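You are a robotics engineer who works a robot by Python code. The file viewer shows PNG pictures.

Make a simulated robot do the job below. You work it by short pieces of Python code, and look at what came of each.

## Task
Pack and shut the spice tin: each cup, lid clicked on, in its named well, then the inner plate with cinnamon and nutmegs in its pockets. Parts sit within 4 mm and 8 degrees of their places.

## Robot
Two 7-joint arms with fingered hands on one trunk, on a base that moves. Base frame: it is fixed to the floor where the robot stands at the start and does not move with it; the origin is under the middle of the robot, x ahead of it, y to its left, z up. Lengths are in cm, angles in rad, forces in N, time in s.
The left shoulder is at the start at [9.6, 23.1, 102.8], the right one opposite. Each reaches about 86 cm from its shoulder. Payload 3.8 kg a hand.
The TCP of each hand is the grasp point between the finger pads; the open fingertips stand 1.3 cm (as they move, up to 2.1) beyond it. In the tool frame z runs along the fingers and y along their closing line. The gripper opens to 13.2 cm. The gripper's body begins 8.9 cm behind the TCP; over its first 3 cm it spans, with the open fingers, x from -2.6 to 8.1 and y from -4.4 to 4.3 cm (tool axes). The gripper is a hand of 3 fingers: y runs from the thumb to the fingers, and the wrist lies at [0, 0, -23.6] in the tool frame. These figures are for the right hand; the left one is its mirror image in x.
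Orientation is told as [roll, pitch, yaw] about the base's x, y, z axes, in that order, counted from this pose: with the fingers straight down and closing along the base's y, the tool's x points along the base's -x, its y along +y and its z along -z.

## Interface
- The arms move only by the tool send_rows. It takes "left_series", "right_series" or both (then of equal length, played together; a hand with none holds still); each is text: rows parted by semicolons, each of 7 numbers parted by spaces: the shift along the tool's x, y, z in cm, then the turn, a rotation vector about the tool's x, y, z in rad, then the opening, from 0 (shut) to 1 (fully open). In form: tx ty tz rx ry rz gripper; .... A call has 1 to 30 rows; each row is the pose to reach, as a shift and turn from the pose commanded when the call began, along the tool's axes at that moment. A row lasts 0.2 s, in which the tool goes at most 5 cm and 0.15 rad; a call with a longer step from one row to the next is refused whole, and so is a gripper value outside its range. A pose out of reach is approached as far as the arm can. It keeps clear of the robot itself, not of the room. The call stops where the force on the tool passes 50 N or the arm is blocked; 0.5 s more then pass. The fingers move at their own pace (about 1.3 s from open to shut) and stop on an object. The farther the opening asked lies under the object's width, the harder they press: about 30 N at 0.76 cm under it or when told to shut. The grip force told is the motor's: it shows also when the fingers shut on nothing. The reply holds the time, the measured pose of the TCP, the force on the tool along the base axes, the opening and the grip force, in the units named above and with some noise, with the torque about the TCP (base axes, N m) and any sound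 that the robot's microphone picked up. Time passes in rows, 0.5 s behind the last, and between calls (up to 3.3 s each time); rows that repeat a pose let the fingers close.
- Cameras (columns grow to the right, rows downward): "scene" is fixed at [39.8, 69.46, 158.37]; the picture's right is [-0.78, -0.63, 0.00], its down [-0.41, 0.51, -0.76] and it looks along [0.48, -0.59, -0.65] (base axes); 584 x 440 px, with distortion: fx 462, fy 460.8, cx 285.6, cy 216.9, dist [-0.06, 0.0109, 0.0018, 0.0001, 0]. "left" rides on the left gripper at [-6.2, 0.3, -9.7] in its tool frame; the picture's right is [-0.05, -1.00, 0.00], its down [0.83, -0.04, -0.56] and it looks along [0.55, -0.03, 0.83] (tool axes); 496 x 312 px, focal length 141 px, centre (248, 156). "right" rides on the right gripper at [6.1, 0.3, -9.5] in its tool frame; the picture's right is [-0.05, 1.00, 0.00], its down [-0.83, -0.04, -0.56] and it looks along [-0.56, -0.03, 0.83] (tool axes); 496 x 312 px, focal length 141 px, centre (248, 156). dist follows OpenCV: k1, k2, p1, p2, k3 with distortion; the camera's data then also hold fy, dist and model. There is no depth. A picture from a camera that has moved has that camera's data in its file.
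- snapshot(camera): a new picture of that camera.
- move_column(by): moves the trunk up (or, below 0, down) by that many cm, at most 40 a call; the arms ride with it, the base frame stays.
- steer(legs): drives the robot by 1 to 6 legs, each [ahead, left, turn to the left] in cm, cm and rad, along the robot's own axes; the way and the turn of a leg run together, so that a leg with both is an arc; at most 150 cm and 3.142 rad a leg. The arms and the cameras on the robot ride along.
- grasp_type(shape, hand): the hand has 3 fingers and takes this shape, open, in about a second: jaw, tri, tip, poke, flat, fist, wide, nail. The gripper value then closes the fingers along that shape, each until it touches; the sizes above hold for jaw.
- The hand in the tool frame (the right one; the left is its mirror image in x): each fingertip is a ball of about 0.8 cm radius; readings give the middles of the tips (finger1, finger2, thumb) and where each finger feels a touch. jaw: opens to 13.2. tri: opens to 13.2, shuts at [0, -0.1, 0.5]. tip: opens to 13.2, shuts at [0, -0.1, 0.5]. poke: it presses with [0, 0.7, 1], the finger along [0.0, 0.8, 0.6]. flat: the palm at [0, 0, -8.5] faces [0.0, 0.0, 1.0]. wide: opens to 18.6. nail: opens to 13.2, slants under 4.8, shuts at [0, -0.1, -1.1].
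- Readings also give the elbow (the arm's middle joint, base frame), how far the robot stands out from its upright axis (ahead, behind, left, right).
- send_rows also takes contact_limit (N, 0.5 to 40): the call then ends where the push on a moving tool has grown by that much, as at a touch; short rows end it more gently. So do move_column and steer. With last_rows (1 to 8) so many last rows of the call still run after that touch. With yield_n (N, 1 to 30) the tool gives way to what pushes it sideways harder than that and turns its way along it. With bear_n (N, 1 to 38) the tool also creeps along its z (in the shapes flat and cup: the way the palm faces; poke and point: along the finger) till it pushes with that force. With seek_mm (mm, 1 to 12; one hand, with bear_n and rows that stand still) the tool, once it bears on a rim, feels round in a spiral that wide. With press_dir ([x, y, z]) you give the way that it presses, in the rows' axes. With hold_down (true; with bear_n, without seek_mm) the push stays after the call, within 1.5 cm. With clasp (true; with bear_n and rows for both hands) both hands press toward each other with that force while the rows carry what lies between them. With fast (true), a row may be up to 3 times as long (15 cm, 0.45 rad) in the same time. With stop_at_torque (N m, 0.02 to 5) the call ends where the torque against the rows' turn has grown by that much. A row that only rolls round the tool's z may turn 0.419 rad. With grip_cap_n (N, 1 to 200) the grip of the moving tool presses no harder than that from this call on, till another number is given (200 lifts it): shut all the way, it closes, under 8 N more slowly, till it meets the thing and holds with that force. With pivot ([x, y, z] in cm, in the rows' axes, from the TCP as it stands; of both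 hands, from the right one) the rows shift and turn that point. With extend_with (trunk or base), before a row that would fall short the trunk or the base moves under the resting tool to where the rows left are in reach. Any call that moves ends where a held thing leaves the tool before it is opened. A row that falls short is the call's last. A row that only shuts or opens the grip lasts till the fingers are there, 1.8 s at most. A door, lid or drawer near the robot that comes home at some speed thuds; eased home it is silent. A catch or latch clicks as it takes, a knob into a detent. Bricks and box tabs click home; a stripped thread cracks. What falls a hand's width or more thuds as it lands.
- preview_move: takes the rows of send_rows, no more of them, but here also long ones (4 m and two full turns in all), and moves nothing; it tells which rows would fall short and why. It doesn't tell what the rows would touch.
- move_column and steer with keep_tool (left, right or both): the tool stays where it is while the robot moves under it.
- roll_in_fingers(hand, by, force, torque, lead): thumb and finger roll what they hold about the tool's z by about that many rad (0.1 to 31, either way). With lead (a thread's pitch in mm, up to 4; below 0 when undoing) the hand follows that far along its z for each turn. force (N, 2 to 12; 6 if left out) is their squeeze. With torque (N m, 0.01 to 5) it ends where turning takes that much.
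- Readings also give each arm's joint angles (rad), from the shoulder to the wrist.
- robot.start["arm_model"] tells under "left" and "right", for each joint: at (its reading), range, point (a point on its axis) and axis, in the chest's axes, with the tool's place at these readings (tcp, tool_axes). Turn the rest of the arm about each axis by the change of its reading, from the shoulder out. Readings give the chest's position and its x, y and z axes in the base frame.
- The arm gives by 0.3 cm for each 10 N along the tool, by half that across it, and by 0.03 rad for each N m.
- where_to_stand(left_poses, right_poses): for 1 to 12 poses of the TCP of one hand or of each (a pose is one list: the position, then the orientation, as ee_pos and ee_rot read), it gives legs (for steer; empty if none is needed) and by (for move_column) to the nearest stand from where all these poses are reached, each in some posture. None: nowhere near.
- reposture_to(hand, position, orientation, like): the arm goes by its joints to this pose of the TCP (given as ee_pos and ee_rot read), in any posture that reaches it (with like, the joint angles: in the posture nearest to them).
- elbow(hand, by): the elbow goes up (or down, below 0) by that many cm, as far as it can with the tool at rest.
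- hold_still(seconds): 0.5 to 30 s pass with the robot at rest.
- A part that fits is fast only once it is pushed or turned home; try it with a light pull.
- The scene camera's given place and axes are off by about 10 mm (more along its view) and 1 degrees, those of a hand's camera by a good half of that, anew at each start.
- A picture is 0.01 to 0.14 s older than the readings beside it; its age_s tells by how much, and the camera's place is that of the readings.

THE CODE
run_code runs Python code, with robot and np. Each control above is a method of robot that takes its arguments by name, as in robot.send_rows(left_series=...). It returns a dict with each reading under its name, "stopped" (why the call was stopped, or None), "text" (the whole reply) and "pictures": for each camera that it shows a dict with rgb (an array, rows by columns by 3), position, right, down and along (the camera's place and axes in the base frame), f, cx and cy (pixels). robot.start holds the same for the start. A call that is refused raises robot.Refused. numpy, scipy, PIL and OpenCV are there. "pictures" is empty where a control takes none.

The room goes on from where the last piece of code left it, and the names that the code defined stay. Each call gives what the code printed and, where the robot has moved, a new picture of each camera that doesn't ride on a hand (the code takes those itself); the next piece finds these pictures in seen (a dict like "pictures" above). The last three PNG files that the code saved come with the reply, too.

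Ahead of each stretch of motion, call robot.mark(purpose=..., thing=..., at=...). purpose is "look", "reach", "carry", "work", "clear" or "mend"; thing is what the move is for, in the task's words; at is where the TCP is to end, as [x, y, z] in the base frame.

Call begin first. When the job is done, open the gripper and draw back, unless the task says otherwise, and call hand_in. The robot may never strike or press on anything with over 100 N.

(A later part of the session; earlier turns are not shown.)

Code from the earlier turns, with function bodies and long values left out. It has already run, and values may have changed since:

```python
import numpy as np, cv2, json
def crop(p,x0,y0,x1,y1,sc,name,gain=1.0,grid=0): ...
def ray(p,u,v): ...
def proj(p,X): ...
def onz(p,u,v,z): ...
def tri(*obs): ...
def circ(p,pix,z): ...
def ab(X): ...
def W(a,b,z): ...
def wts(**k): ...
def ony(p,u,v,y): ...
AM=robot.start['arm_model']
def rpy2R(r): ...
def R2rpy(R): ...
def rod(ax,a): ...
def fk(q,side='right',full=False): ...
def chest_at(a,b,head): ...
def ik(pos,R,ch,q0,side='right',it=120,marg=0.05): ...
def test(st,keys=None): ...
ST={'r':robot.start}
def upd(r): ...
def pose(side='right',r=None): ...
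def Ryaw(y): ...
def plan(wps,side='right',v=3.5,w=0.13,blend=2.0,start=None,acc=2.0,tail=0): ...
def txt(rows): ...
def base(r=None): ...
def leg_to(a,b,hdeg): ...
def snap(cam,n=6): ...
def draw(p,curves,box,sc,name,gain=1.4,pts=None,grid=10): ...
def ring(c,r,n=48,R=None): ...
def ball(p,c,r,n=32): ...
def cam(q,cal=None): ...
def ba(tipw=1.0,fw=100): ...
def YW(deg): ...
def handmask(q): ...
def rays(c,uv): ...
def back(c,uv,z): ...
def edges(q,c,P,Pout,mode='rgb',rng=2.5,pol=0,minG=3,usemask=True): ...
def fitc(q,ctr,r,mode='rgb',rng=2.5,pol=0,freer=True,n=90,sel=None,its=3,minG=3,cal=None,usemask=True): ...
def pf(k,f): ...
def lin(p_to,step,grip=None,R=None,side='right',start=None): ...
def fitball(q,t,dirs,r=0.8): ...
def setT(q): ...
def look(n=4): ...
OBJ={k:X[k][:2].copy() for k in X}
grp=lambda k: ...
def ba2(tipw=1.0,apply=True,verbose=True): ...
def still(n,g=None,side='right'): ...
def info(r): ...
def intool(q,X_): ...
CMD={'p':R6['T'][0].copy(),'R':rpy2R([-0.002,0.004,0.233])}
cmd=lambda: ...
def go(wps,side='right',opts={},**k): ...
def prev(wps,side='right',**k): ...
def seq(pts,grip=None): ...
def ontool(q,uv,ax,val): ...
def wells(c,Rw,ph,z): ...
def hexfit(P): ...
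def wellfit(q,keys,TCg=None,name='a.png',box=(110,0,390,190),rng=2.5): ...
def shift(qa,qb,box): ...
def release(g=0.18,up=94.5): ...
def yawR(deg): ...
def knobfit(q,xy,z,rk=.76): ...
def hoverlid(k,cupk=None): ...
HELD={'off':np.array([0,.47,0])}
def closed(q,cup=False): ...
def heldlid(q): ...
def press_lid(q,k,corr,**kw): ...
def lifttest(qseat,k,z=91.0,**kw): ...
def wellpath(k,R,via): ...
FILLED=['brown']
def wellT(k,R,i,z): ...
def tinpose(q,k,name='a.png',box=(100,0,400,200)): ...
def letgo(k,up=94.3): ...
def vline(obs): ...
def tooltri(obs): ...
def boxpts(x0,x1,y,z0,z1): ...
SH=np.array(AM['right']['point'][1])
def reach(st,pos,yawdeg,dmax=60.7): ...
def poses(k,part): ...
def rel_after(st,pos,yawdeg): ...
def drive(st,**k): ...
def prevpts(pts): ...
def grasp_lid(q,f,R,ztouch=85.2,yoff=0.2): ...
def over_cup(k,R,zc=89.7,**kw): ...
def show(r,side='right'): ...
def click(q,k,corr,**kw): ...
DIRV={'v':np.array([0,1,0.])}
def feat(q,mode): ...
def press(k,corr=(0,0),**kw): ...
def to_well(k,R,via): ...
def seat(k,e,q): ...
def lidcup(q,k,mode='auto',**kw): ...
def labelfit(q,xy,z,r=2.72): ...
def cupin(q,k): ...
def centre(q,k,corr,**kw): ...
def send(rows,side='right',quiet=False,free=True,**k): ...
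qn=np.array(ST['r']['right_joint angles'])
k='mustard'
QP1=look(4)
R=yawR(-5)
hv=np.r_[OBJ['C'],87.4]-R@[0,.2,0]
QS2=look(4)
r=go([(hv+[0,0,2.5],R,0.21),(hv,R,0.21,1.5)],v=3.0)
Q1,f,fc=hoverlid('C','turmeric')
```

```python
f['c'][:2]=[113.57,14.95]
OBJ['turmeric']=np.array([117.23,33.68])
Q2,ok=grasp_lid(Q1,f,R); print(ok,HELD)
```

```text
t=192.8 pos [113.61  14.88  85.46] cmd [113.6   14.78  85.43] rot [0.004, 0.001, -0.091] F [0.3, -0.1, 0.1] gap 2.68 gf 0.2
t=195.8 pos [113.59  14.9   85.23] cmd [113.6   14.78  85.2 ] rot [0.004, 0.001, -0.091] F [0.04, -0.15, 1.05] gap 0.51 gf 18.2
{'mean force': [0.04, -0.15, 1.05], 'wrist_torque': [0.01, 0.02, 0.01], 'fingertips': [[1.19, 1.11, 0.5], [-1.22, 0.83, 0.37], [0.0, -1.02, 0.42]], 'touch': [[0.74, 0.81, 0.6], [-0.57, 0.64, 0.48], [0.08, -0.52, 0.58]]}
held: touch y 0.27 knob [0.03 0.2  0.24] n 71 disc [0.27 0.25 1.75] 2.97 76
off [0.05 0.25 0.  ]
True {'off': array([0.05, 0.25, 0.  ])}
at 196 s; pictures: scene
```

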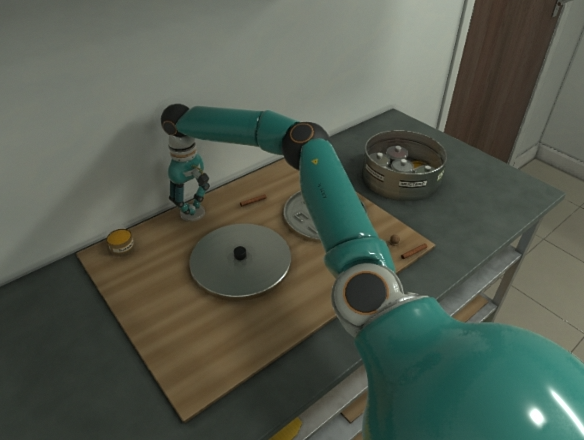

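```python
k='turmeric'
tg=np.r_[OBJ[k],89.15]-R@HELD['off']; p=CMD['p']
rr=prev([([p[0],p[1],89.7],R,0),(tg+[0,0,1.0],R,0),(tg,R,0,0.8)],v=2.0,tail=1)
if 'every row is in reach' in rr['text']:
    Q3,fc=over_cup(k,R); t=cupin(Q3,k); print('label',t,'off',HELD['off'])
```

```text
16 rows: every row is in reach
t=199.1 pos [117.24  33.42  89.05] cmd [117.25  33.42  89.09] rot [0.004, 0.001, -0.091] F [0.5, 0.6, -0.1] gap 0.46 gf 17.9
colour step [-10.   -13.75 -16.38]
cup       c=[117.32 33.66 86.50] r=2.670 rms=0.66 n=40
cup free r c=[117.42 33.72 86.50] r=2.762 rms=0.63 n=43
in tool: cup [-0.09  0.21  2.55] model cup [0.   0.22 2.55] held [0.05 0.25 0.  ] knob now [0.01 0.2  0.24]
label says [0.2  0.15] n 70 rms 0.19 held [0.05 0.25 0.  ]
label [0.2  0.15] off [0.05 0.25 0.  ]
at 199 s; pictures: scene, a.png
```

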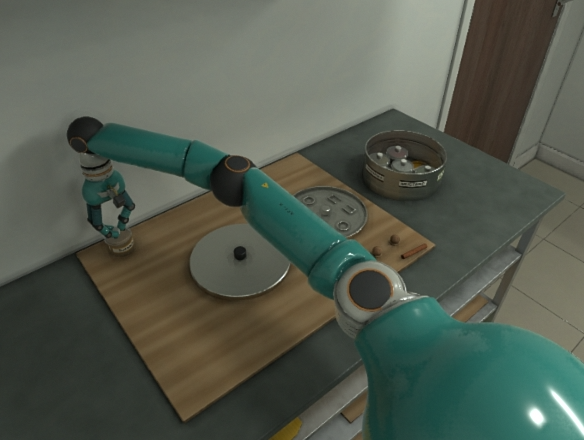

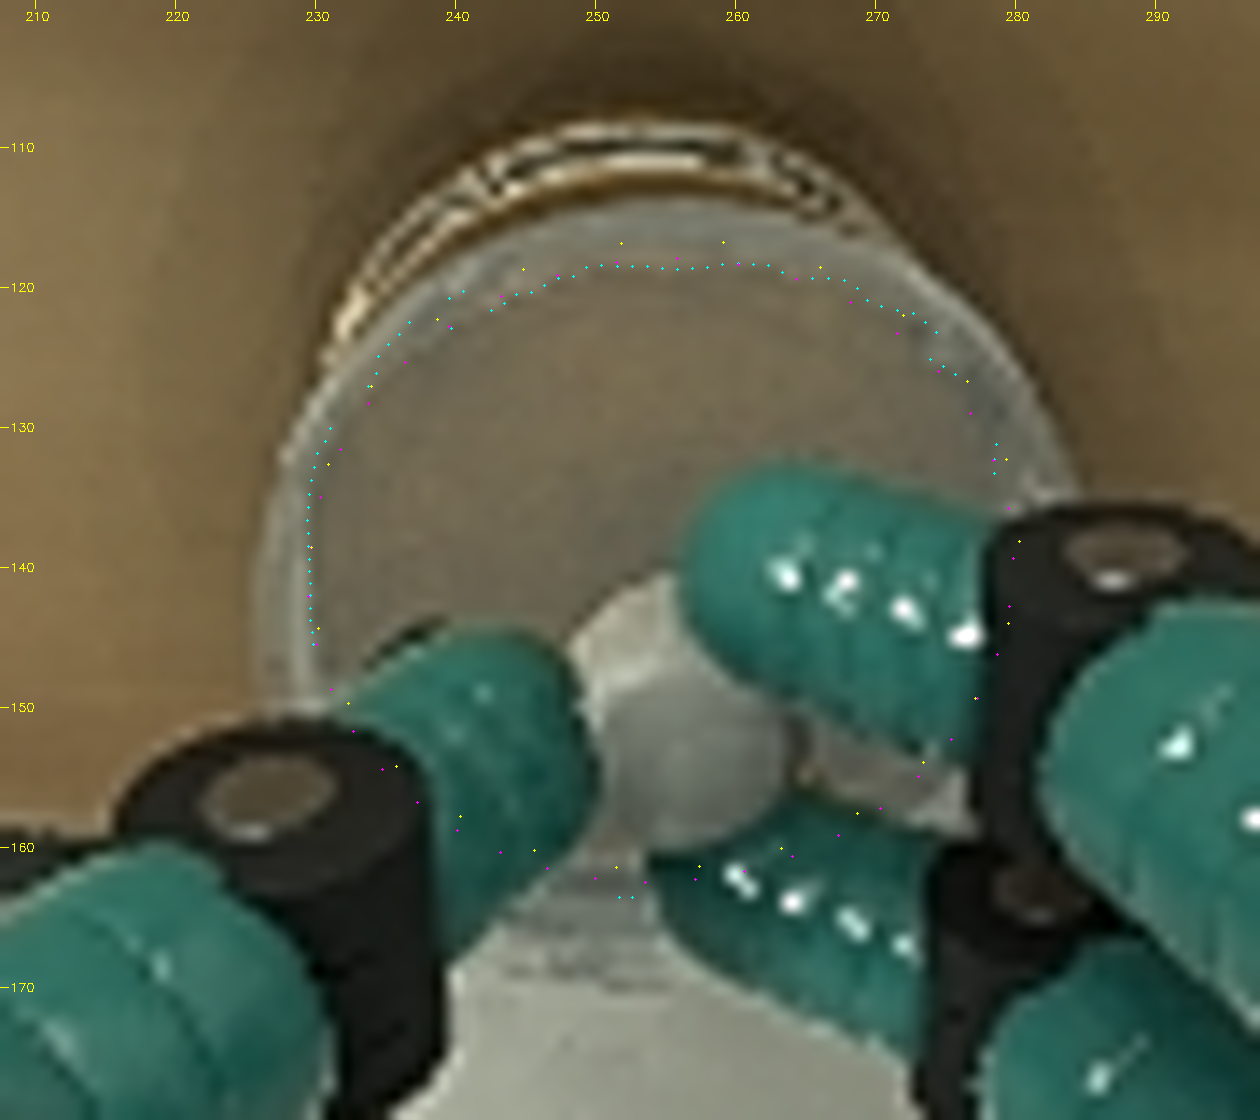

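```python
Q3b=closed(look(10))
im=Q3b['rgb'].astype(float)
print(im.shape, im.dtype)
b=im[...,0]-im[...,2]
sub=b[100:170,215:295]; sub=np.clip((sub-5)/(40-5),0,1)*255
cv2.imwrite('b.png',cv2.resize(sub.astype(np.uint8),None,fx=14,fy=14,interpolation=cv2.INTER_CUBIC))
```

```text
(312, 496, 3) float64
at 199 s; pictures: b.png
```

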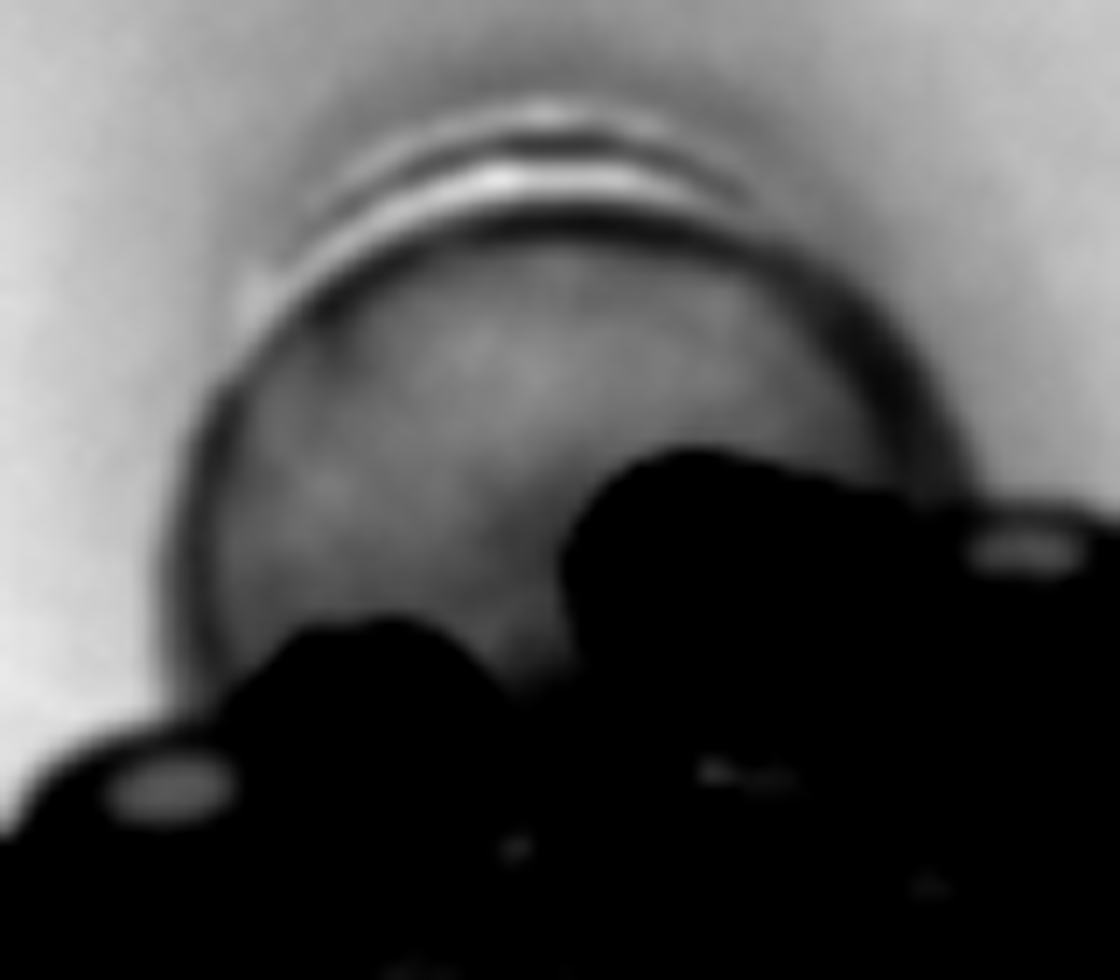

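```python
DIRV['v']=np.array([1.2,0.2,-1.4])
fc=lidcup(Q3b,k,mode='dir',pol=-1,rng=2.5)
t=cupin(Q3b,k)
```

```text
cup       c=[117.24 33.71 86.50] r=2.670 rms=0.50 n=53
cup free r c=[117.11 33.65 86.50] r=2.549 rms=0.23 n=69
in tool: cup [-0.01  0.25  2.55] model cup [0.   0.22 2.55] held [0.05 0.25 0.  ] knob now [0.01 0.2  0.24]
label says [0.2  0.15] n 70 rms 0.19 held [0.05 0.25 0.  ]
at 199 s; pictures: a.png
```

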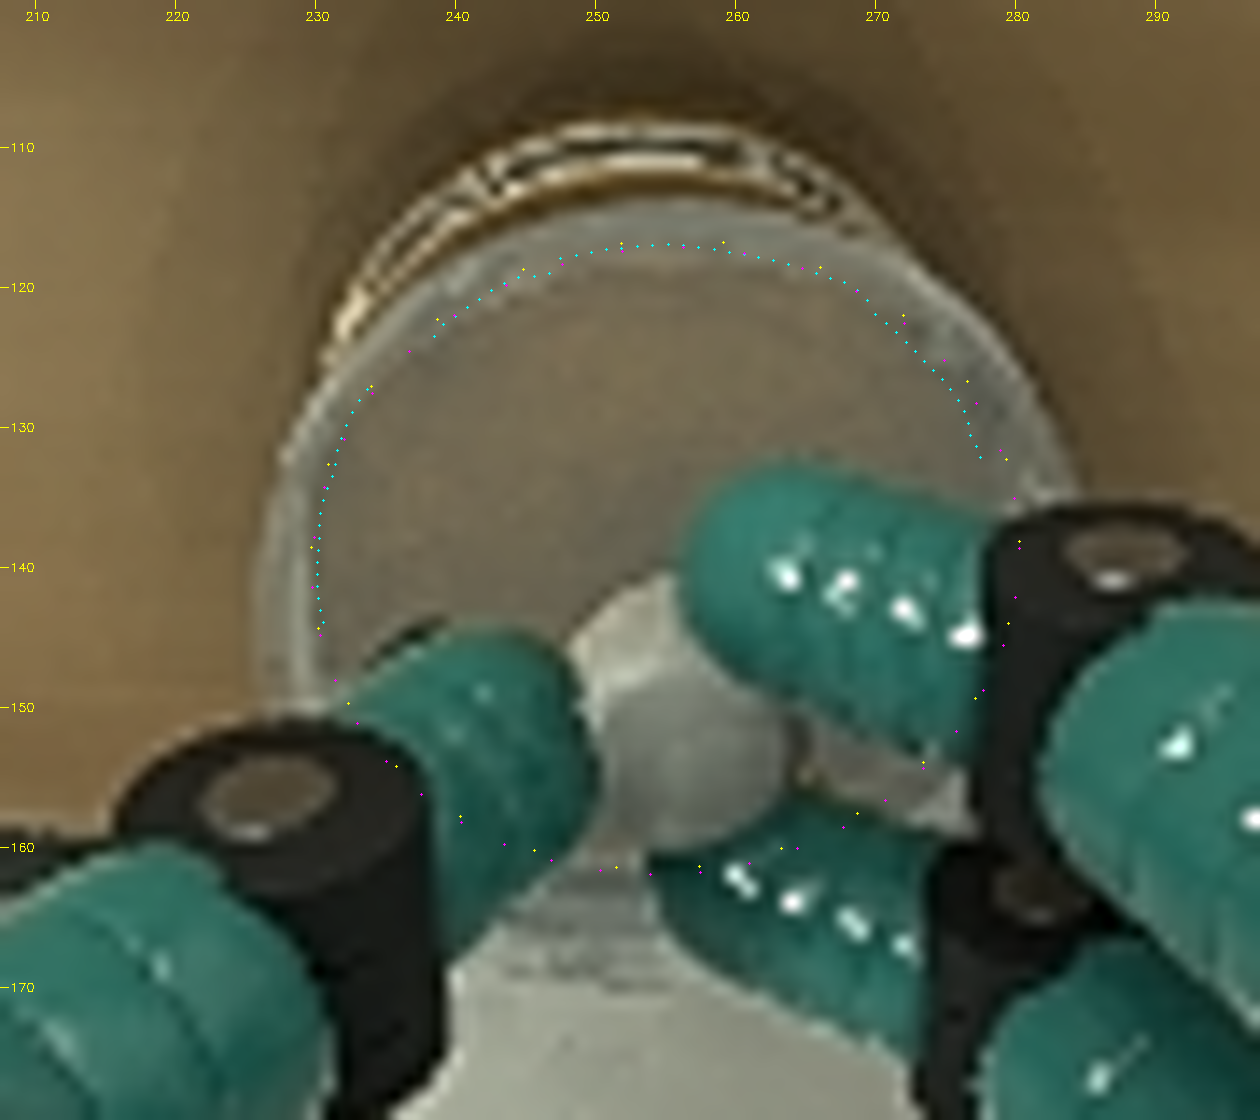

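```python
HELD['off'][:2]=[0.04,0.23]
kw=dict(mode='dir',pol=-1,rng=2.5)
Q4,e,e2=centre(Q3b,k,np.array([0.07,-0.04]),**kw)
em=0.5*(e+e2); print(em)
if np.linalg.norm(em)<0.13:
    Q6,ok=press(k,em*0.6,**kw); print(ok)
```

```text
t=200.0 pos [117.2   33.4   88.88] cmd [117.17  33.39  88.94] rot [0.004, 0.001, -0.091] F [-0.2, 0.2, -0.1] gap 0.45 gf 18.2
cup       c=[117.22 33.74 86.50] r=2.670 rms=0.57 n=48
cup free r c=[117.06 33.66 86.50] r=2.515 rms=0.42 n=57
in tool: cup [-0.05  0.35  2.33] model cup [-0.06  0.3   2.33] held [0.04 0.23 0.  ] knob now [0.02 0.19 0.24]
left [-0.09  0.12]
label says [0.13 0.24] n 69 rms 0.24 held [0.04 0.23 0.  ]
left (disc) [-0.09  0.12] (label) [0.09 0.01]
[-0.    0.06]
t=201.5 pos [117.16  33.3   88.39] cmd [117.18  33.43  88.03] rot [0.006, -0.003, -0.093] F [0.25, -1.55, 11.92] gap 0.5 gf 17.9
   | heard: snap
{'mean force': [0.25, -1.55, 11.92], 'wrist_torque': [-0.03, 0.05, 0.02], 'fingertips': [[1.19, 1.11, 0.5], [-1.15, 0.85, 0.43], [0.07, -0.95, 0.27]], 'touch': [[0.79, 0.84, 0.68], [-0.67, 0.62, 0.52], [0.08, -0.6, 0.6]]}
cup       c=[117.31 33.67 86.50] r=2.670 rms=0.44 n=55
cup free r c=[117.27 33.67 86.50] r=2.626 rms=0.37 n=60
in tool: cup [-0.11  0.31  1.86] model cup [-0.03  0.31  1.86] held [0.04 0.23 0.  ] knob now [-0.    0.2   0.24]
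t=202.8 pos [117.24  33.55  90.64] cmd [117.2   33.47  90.87] rot [0.004, 0.001, -0.089] F [0.9, 0.6, -0.3] gap 0.49 gf 18.2
cup disc shift (array([-0.01, -0.03]), 0.48) label (array([-0.1 ,  0.12]), 0.49) touch [[0.7, 0.89, 0.46], [-0.77, 0.59, 0.48], [0.04, -0.39, 0.38]]
True
at 203 s; pictures: scene, a.png, b.png
```

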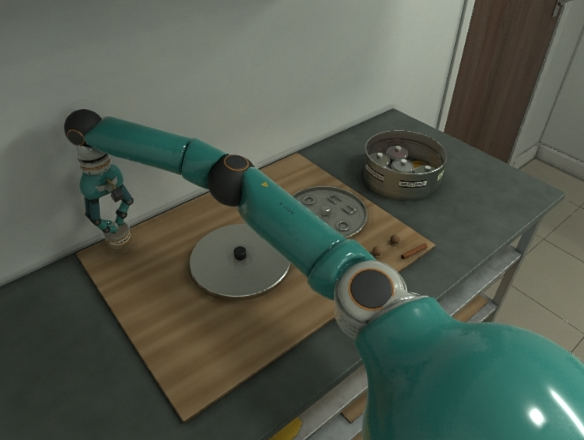

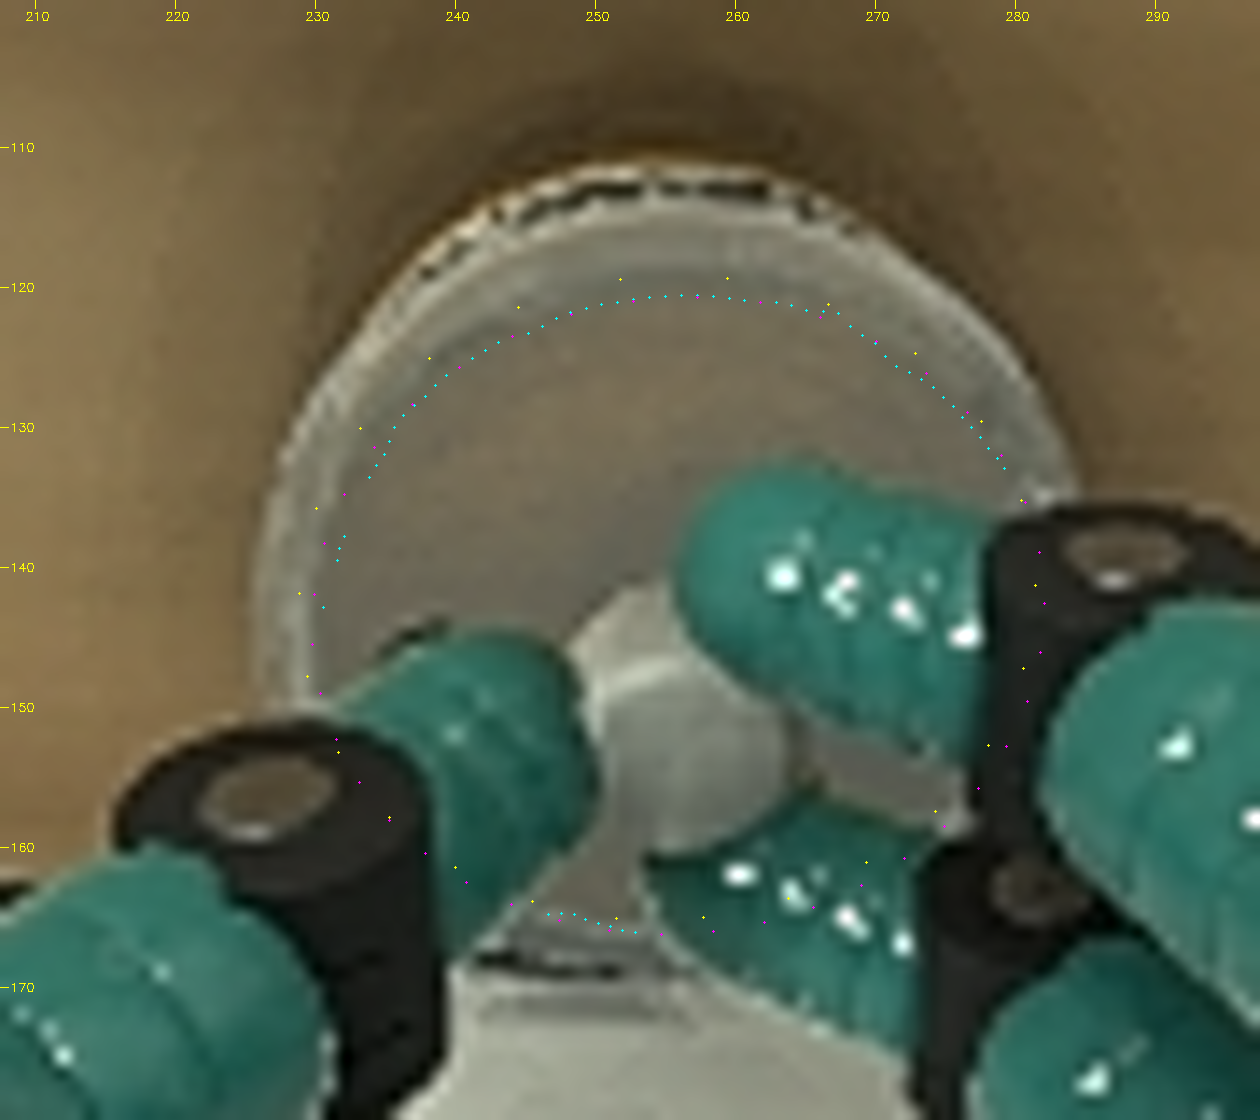

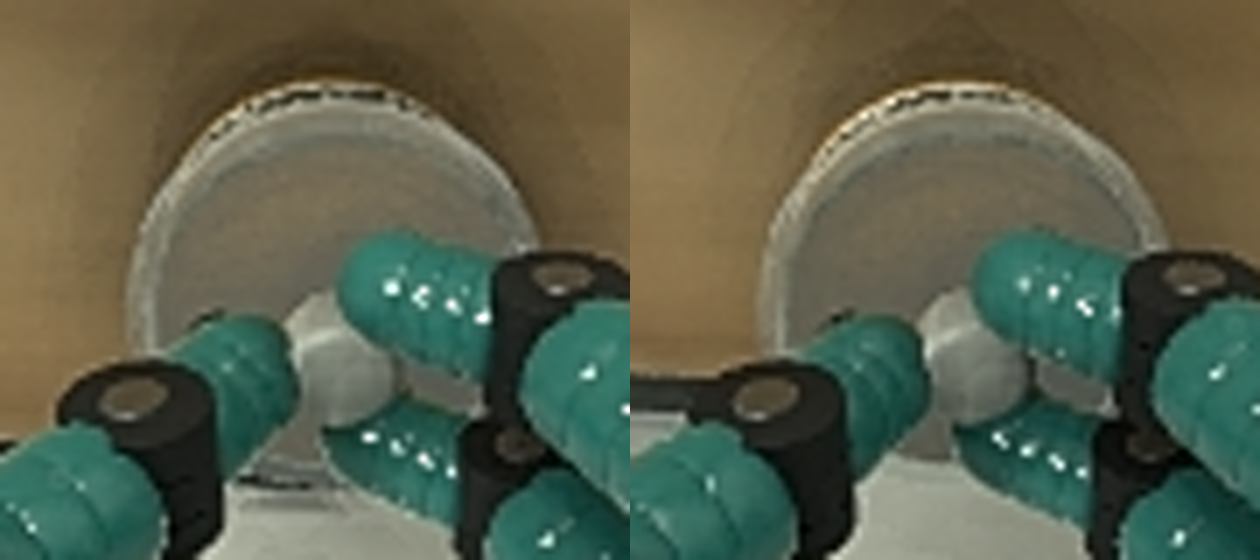

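```python
print(qn, SH)
print(robot.start['arm_model']['right'])
crop(QP1,0,0,496,312,3,'a.png',1.4)
crop(QS2,0,0,496,312,3,'b.png',1.4)
```

```text
[ 2.21  1.03 -1.37  0.73  1.68 -1.76 -1.05] [  2.52 -23.11   3.83]
{'at': [2.88573, 1.1664, -1.44496, 1.56137, 2.30575, -2.0101, -0.39828], 'range': [[-1.15192, 2.96706], [-0.40143, 2.56563], [-2.56563, 2.56563], [0.03491, 2.51327], [-2.86234, 2.86234], [-2.00713, 2.00713], [-3.00197, 3.00197]], 'point': [[2.0, -17.39, 0.0], [2.52, -23.11, 3.83], [4.1, -28.36, 11.8], [8.01, -38.12, 31.98], [9.17, -31.81, 39.61], [10.62, -14.93, 50.68], [13.54, -14.93, 46.02]], 'axis': [[0.0, -0.9553, 0.2955], [0.9674, -0.0748, -0.2418], [0.1639, -0.5428, 0.8237], [-0.984, -0.0308, 0.1755], [0.0715, 0.8341, 0.5469], [0.781, -0.3879, 0.4895], [0.5312, 0.0002, -0.8473]], 'slides': [False, False, False, False, False, False, False], 'tcp': [23.17, -14.92, 30.66], 'tool_axes': [[-0.8473, 0.0001, -0.5312], [-0.0001, 1.0, 0.0002], [0.5312, 0.0002, -0.8473]]}
at 203 s; pictures: a.png, b.png
```

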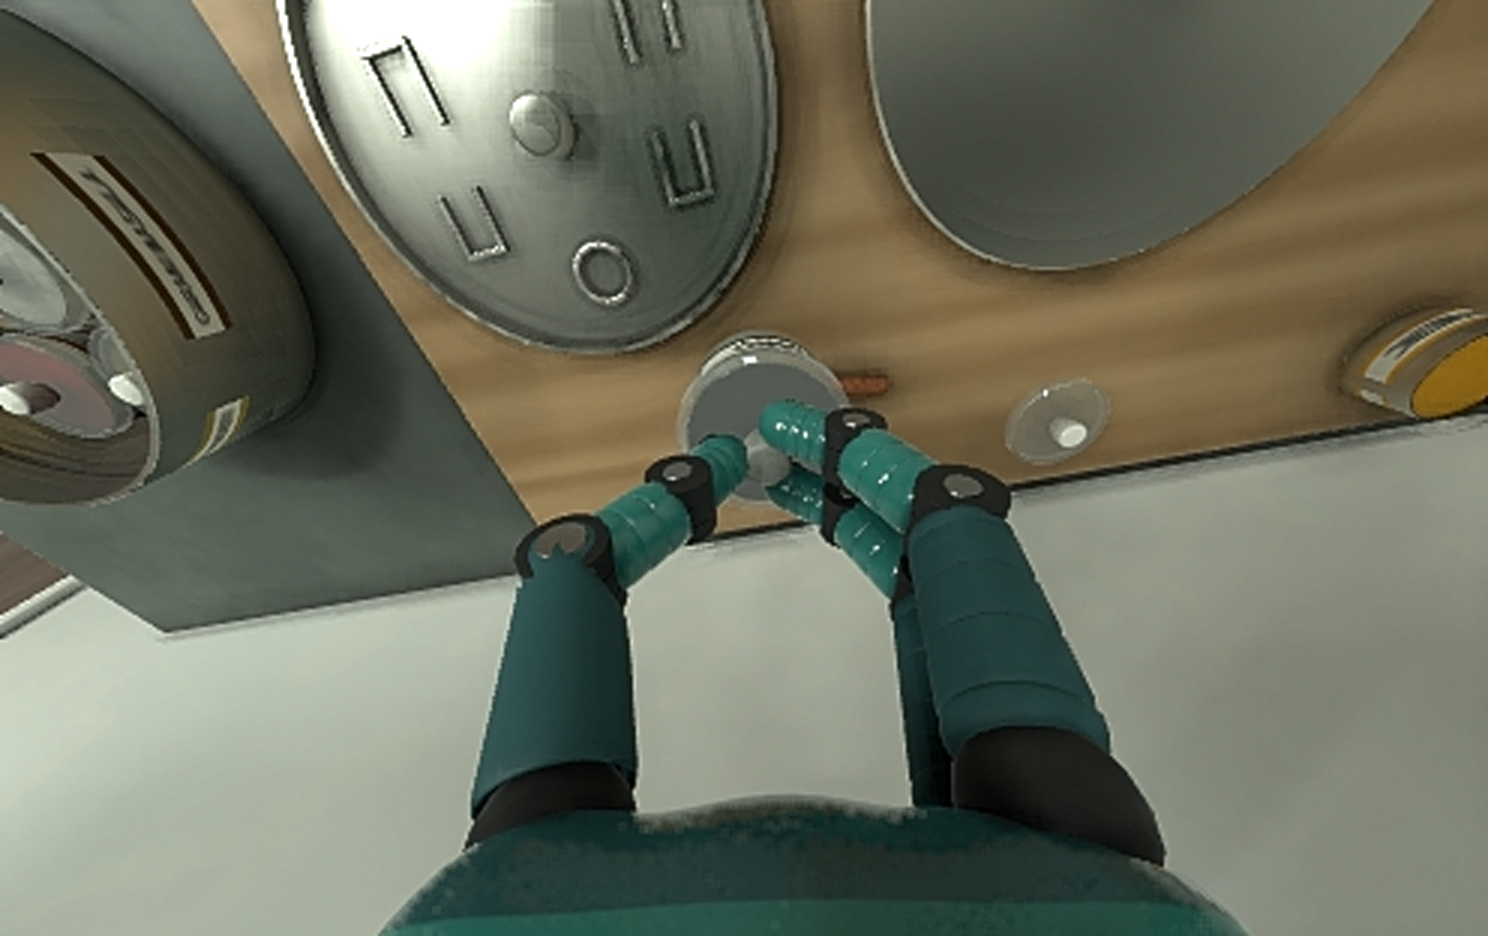

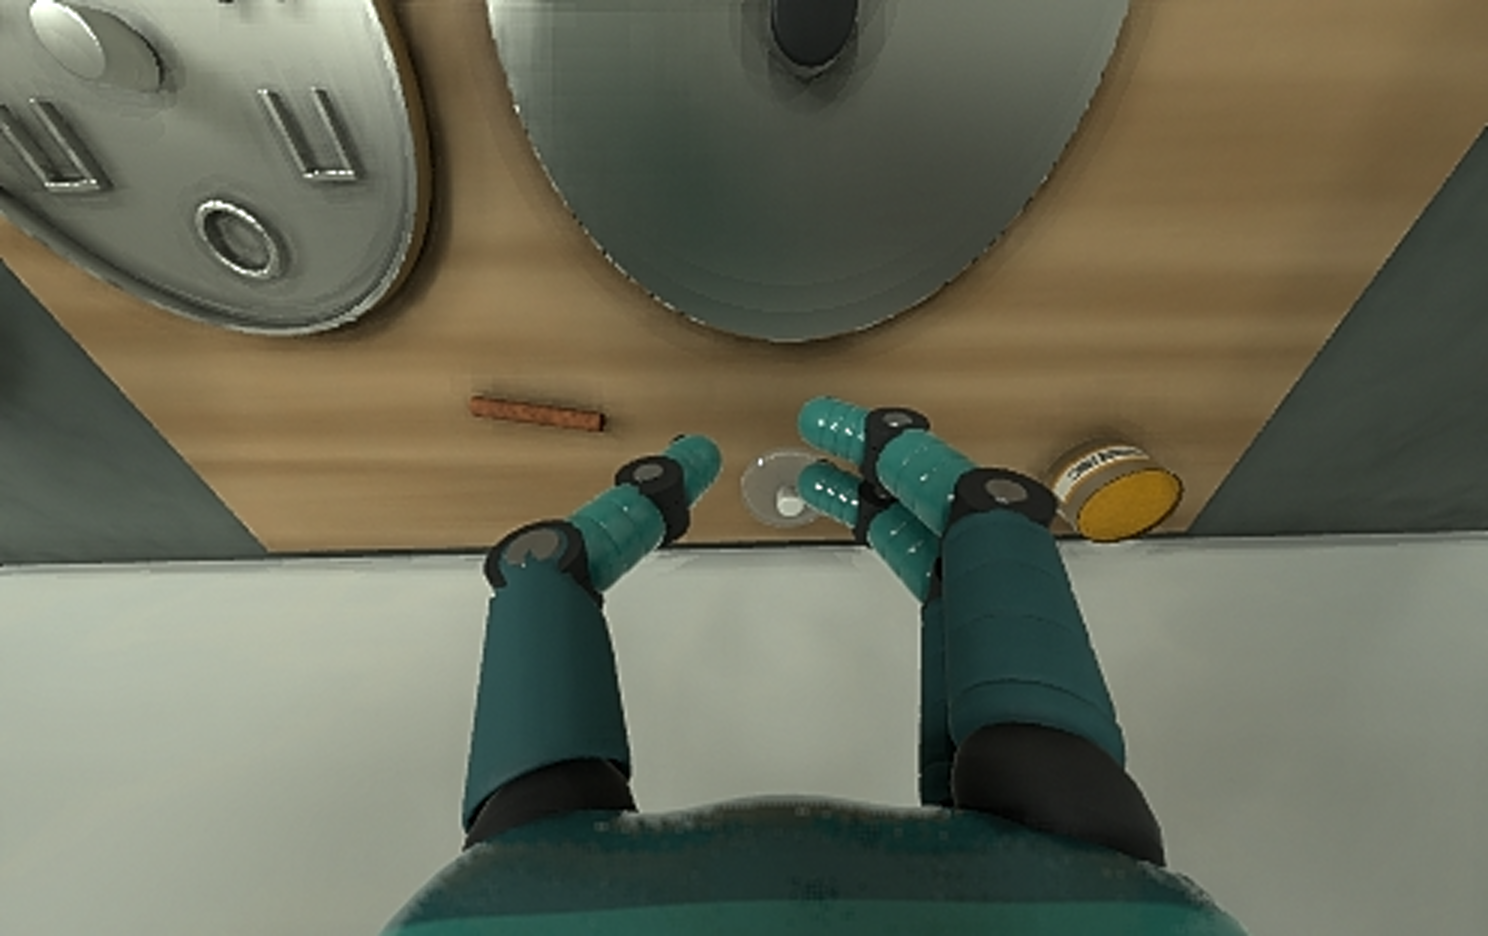

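```python
c=cam(QS2); A=back(c,np.array([[157.3,135.2],[200.7,140.3]]),83.35); print(A, np.linalg.norm(A[1]-A[0]), np.degrees(np.arctan2(*(A[1]-A[0])[1::-1])))
T_=[('well',wellT('turmeric',yawR(-102),0,87.7),-102),('well^',wellT('turmeric',yawR(-102),0,98.3),-102),
    ('plate',[87.5,-5.2,85],-50),('plate^',[87.5,-5.2,95],-50),('tin',[81,-32,90],-50),('tin^',[81,-32,96],-50),
    ('s1',[64.3,-6.5,84.3],-112),('s1^',[64.3,-6.5,92],-112),('s2',[104.3,2.2,84.3],-95),('s2^',[103,2,92],-95),('n1',[69.3,-6.8,84.5],-60),('n2',[70.6,-1,84.5],-60),('n2^',[70.6,-1,92],-60),('big',[93.2,19.5,85.5],-10),('big^',[93.2,19.5,96],-10)]
lo,hi=np.array(AM['right']['range']).T
def chk(st):
    ch=chest_at(st[0],st[1],np.radians(st[2])); out=[]
    for n,p,y in T_:
        ok,d=reach(st,p,y); out.append(n if not ok else '')
    return [o for o in out if o]
for b in (30,34,38,42):
    for h in (5,12,18,24,30):
        print((27.1,b,h),chk((27.1,b,h)))
```

```text
[[103.54  -1.18  83.35]
 [106.23   5.54  83.35]] 7.245631020082826 68.19720519837885
(27.1, 30, 5) ['s2', 's2^']
(27.1, 30, 12) ['s1', 's2', 's2^']
(27.1, 30, 18) ['s1']
(27.1, 30, 24) ['s1', 's1^']
(27.1, 30, 30) ['s1', 's1^', 'n1', 'n2']
(27.1, 34, 5) ['s2', 's2^']
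(27.1, 34, 12) ['s1', 's2', 's2^']
(27.1, 34, 18) ['s1']
(27.1, 34, 24) ['s1', 's1^']
(27.1, 34, 30) ['s1', 's1^', 'n1', 'n2']
(27.1, 38, 5) ['well^', 's2', 's2^']
(27.1, 38, 12) ['well^', 's2', 's2^']
(27.1, 38, 18) ['well^', 's1']
(27.1, 38, 24) ['s1', 's1^']
(27.1, 38, 30) ['well^', 's1', 's1^', 'n1', 'n2']
(27.1, 42, 5) ['well', 'well^', 'tin^', 's2', 's2^']
(27.1, 42, 12) ['well', 'well^', 's2']
(27.1, 42, 18) ['well', 'well^', 's1']
(27.1, 42, 24) ['well', 'well^', 's1', 's1^', 'n1']
(27.1, 42, 30) ['well', 'well^', 's1', 's1^', 'n1', 'n2', 'n2^']
at 203 s; pictures: none, as the robot has not moved
```

```python
T_[8]=('s2',[104.9,2.2,84.3],-112); T_[9]=('s2^',[103.5,1.5,90],-112)
for st in [(27.1,34,18),(27.1,38,18),(27.1,38,15),(27.1,34,15),(27.1,26,15),(27.1,22,15)]:
    ch=chest_at(st[0],st[1],np.radians(st[2])); sh=ch[0]+ch[1]@SH
    for y in (-112,68):
        q,e,er=ik(np.array([64.3,-6.5,84.3]),yawR(y),ch,qn,it=200,marg=0.02); print(st,y,q.round(2),round(e,2),round(er,3),'d',np.linalg.norm(np.array([64.3,-6.5,107.9])-sh).round(1), 's2 d',np.linalg.norm(np.array([104.9,2.2,107.9])-sh).round(1),'well d',np.linalg.norm(np.array([78.7,-38.4,121.9])-sh).round(1))
print(lo,hi)
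```

```text
(27.1, 34, 18) -112 [ 1.2   2.55 -0.82  2.49  2.16 -1.05  0.9 ] 1.28 0.032 d 23.0 s2 d 59.8 well d 58.3
(27.1, 34, 18) 68 [ 1.2   2.55 -0.82  2.49  2.16 -1.05 -2.24] 1.27 0.032 d 23.0 s2 d 59.8 well d 58.3
(27.1, 38, 18) -112 [ 1.59  2.55 -1.17  2.49  2.01 -1.22  0.86] 0.53 0.014 d 24.6 s2 d 59.4 well d 60.9
(27.1, 38, 18) 68 [ 1.59  2.55 -1.17  2.49  2.01 -1.22 -2.29] 0.53 0.013 d 24.6 s2 d 59.4 well d 60.9
(27.1, 38, 15) -112 [ 1.31  2.55 -0.94  2.49  2.09 -1.07  0.83] 0.03 0.001 d 25.2 s2 d 60.5 well d 61.1
(27.1, 38, 15) 68 [ 1.31  2.55 -0.94  2.49  2.09 -1.07 -2.31] 0.02 0.0 d 25.2 s2 d 60.5 well d 61.1
(27.1, 34, 15) -112 [ 1.04  2.55 -0.65  2.49  2.19 -0.98  0.91] 0.65 0.016 d 23.7 s2 d 61.0 well d 58.6
(27.1, 34, 15) 68 [ 1.04  2.55 -0.65  2.49  2.19 -0.98 -2.23] 0.64 0.016 d 23.7 s2 d 61.0 well d 58.6
(27.1, 26, 15) -112 [ 0.08  1.94  0.73  2.49  1.94 -1.45  1.57] 0.01 0.0 d 22.6 s2 d 62.8 well d 54.1
(27.1, 26, 15) 68 [ 0.09  1.94  0.73  2.49  1.94 -1.45 -1.57] 0.01 0.0 d 22.6 s2 d 62.8 well d 54.1
(27.1, 22, 15) -112 [ 1.26  1.32 -0.22  2.49  1.86 -1.99  1.89] 0.94 0.024 d 23.2 s2 d 64.0 well d 52.2
(27.1, 22, 15) 68 [ 1.26  1.32 -0.22  2.49  1.86 -1.99 -1.25] 0.93 0.023 d 23.2 s2 d 64.0 well d 52.2
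[-1.15 -0.4  -2.57  0.03 -2.86 -2.01 -3.  ] [2.97 2.57 2.57 2.51 2.86 2.01 3.  ]
at 203 s; pictures: none, as the robot has not moved
```

```python
def mg(st,p,y):
    ch=chest_at(st[0],st[1],np.radians(st[2])); sh=ch[0]+ch[1]@SH; d=np.linalg.norm(np.array(p)+[0,0,23.6]-sh)
    best=0
    for m in (0.03,0.1,0.2):
        q,e,er=ik(np.array(p,float),yawR(y),ch,qn,it=80,marg=m)
        if e<0.05 and er<0.003: best=m
    return '%.1f/%.2f'%(d,best)
for st in [(27.1,34,20),(27.1,35,22),(27.1,36,22),(27.1,34,24)]:
    print(st,[(n,mg(st,p,y)) for n,p,y in T_ if n in('well','well^','plate','tin','tin^','s2','s2^')])
for st in [(27.1,28,0),(27.1,30,3),(27.1,32,5),(27.1,34,5),(27.1,34,8),(27.1,35,6),(27.1,31,0)]:
    print(st,[(n,mg(st,p,y)) for n,p,y in T_ if n in('tin','tin^','s1','s1^','n1','n2','big','big^')])
```

```text
(27.1, 34, 20) [('well', '55.5/0.20'), ('well^', '58.1/0.20'), ('plate', '43.2/0.20'), ('tin', '52.6/0.20'), ('tin^', '54.2/0.20'), ('s2', '59.1/0.20'), ('s2^', '58.5/0.20')]
(27.1, 35, 22) [('well', '56.1/0.20'), ('well^', '58.6/0.20'), ('plate', '42.7/0.20'), ('tin', '53.1/0.20'), ('tin^', '54.6/0.20'), ('s2', '58.3/0.20'), ('s2^', '57.7/0.20')]
(27.1, 36, 22) [('well', '56.8/0.20'), ('well^', '59.3/0.20'), ('plate', '42.8/0.20'), ('tin', '53.7/0.20'), ('tin^', '55.2/0.20'), ('s2', '58.2/0.20'), ('s2^', '57.6/0.20')]
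(27.1, 34, 24) [('well', '55.4/0.20'), ('well^', '58.0/0.20'), ('plate', '42.1/0.20'), ('tin', '52.4/0.20'), ('tin^', '53.9/0.20'), ('s2', '57.7/0.20'), ('s2^', '57.2/0.20')]
(27.1, 28, 0) [('tin', '54.1/0.20'), ('tin^', '55.6/0.20'), ('s1', '28.3/0.10'), ('s1^', '30.6/0.20'), ('n1', '33.2/0.20'), ('n2', '34.4/0.20'), ('big', '61.1/0.20'), ('big^', '63.0/0.00')]
(27.1, 30, 3) [('tin', '53.9/0.20'), ('tin^', '55.5/0.20'), ('s1', '27.0/0.10'), ('s1^', '29.4/0.10'), ('n1', '31.9/0.20'), ('n2', '32.6/0.20'), ('big', '58.7/0.20'), ('big^', '60.8/0.20')]
(27.1, 32, 5) [('tin', '54.3/0.20'), ('tin^', '55.8/0.20'), ('s1', '26.4/0.03'), ('s1^', '28.9/0.10'), ('n1', '31.2/0.20'), ('n2', '31.5/0.20'), ('big', '56.8/0.20'), ('big^', '58.9/0.20')]
(27.1, 34, 5) [('tin', '55.2/0.20'), ('tin^', '56.7/0.20'), ('s1', '26.7/0.10'), ('s1^', '29.1/0.10'), ('n1', '31.4/0.20'), ('n2', '31.3/0.20'), ('big', '55.8/0.20'), ('big^', '58.0/0.20')]
(27.1, 34, 8) [('tin', '54.5/0.20'), ('tin^', '56.0/0.20'), ('s1', '25.7/0.03'), ('s1^', '28.2/0.10'), ('n1', '30.4/0.20'), ('n2', '30.1/0.20'), ('big', '54.5/0.20'), ('big^', '56.7/0.20')]
(27.1, 35, 6) [('tin', '55.4/0.20'), ('tin^', '56.9/0.20'), ('s1', '26.5/0.10'), ('s1^', '29.0/0.20'), ('n1', '31.2/0.20'), ('n2', '30.8/0.20'), ('big', '54.9/0.20'), ('big^', '57.1/0.20')]
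(27.1, 31, 0) [('tin', '55.2/0.20'), ('tin^', '56.7/0.20'), ('s1', '28.2/0.10'), ('s1^', '30.5/0.20'), ('n1', '33.1/0.20'), ('n2', '33.7/0.20'), ('big', '59.5/0.20'), ('big^', '61.5/0.20')]
at 203 s; pictures: none, as the robot has not moved
```

```python
k='turmeric'; st=(26.9,33.5,23)
pos,yw=rel_after(st,(88.5,-22.5,98.6),-60); print(pos,yw)
robot.mark(purpose='carry',thing='turmeric cup to its well',at=[*map(float,wellT(k,yawR(-102),0,87.7))])
p=CMD['p'].copy()
wp=[(p+[-2.0,-0.3,2.6],yawR(-7),0,2.0),(pos,yawR(yw),0)]
rr=prev(wp,v=3.0)
if 'every row is in reach' in rr['text']:
    r=go(wp,v=3.0); print(r['right_joint angles'],r.get('right_touch'))
    if not r.get('short') and r['stopped'] is None:
        r=drive(st); print(r['right_joint angles'],r.get('right_touch'))
```

```text
[108.69  31.03  98.6 ] -18.40517862747734
7 rows: every row is in reach
t=204.6 pos [108.63  31.06  98.54] cmd [108.65  31.05  98.56] rot [0.001, 0.004, -0.318] F [0.6, 0.4, -0.7] gap 0.49 gf 18.3
[2.0, 1.868, -1.086, 1.216, 1.709, -1.967, -0.45] [[0.65, 0.84, 0.51], [-0.73, 0.57, 0.45], [-0.04, -0.37, 0.4]]
t=207.0 pos [ 88.22 -22.61  98.43] cmd [ 87.98 -22.58  98.47] rot [-0.002, -0.004, -1.044] F [0.1, 0.5, -1.0] gap 0.48 gf 18.0
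leg [-3.317, -3.138, -0.728] base [26.05 33.57 22.83] pred [ 87.41 -22.49  98.56] [50.3, 28.7, 49.8, 63.6]
[1.997, 1.869, -1.087, 1.223, 1.705, -1.962, -0.45] [[0.69, 0.75, 0.48], [-0.61, 0.6, 0.38], [0.01, -0.36, 0.35]]
at 207 s; pictures: scene
```

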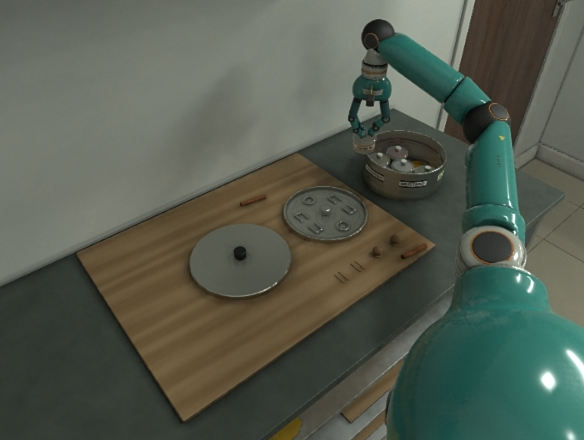

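```python
QP2=look(5)
R=yawR(-102)
Q8,e=to_well(k,R,[((83,-31.5,98.6),yawR(-85),0)])
```

```text
9 rows: every row is in reach
t=209.6 pos [ 78.87 -37.85  97.28] cmd [ 78.8  -37.82  97.29] rot [-0.001, -0.003, -1.778] F [-1.2, -0.4, -1.2] gap 0.48 gf 17.9
[1.876, 2.082, -1.18, 0.96, 1.726, -1.885, -0.213] [[0.7, 0.77, 0.53], [-0.72, 0.52, 0.42], [0.03, -0.41, 0.32]]
  knob red [-0.27  0.13] 82
  knob green [-0.09 -0.03] 90
  knob cumin [-0.24  0.11] 77
  knob salt [-0.28  0.01] 90
  knob mustard [-0.24  0.02] 90
  wells [] rim [-0.18 -0.01] 156
  tin shift [-0.18 -0.01] to go [-0.52 -0.48] T [ 78.81 -37.86  97.25]
t=211.2 pos [ 78.51 -38.11  91.01] cmd [ 78.38 -38.17  91.07] rot [-0.001, -0.003, -1.778] F [1.0, -0.4, -0.3] gap 0.48 gf 18.6
  knob red [-0.17  0.13] 90
  knob green [-0.01 -0.04] 89
  knob cumin [-0.17  0.04] 90
  knob salt [-0.21  0.  ] 87
  wells [] rim [-0.09 -0.09] 140
  tin shift [-0.09 -0.09] to go [-0.05 -0.18] T [ 78.44 -38.23  90.96]
at 211 s; pictures: scene, b.png, a.png
```

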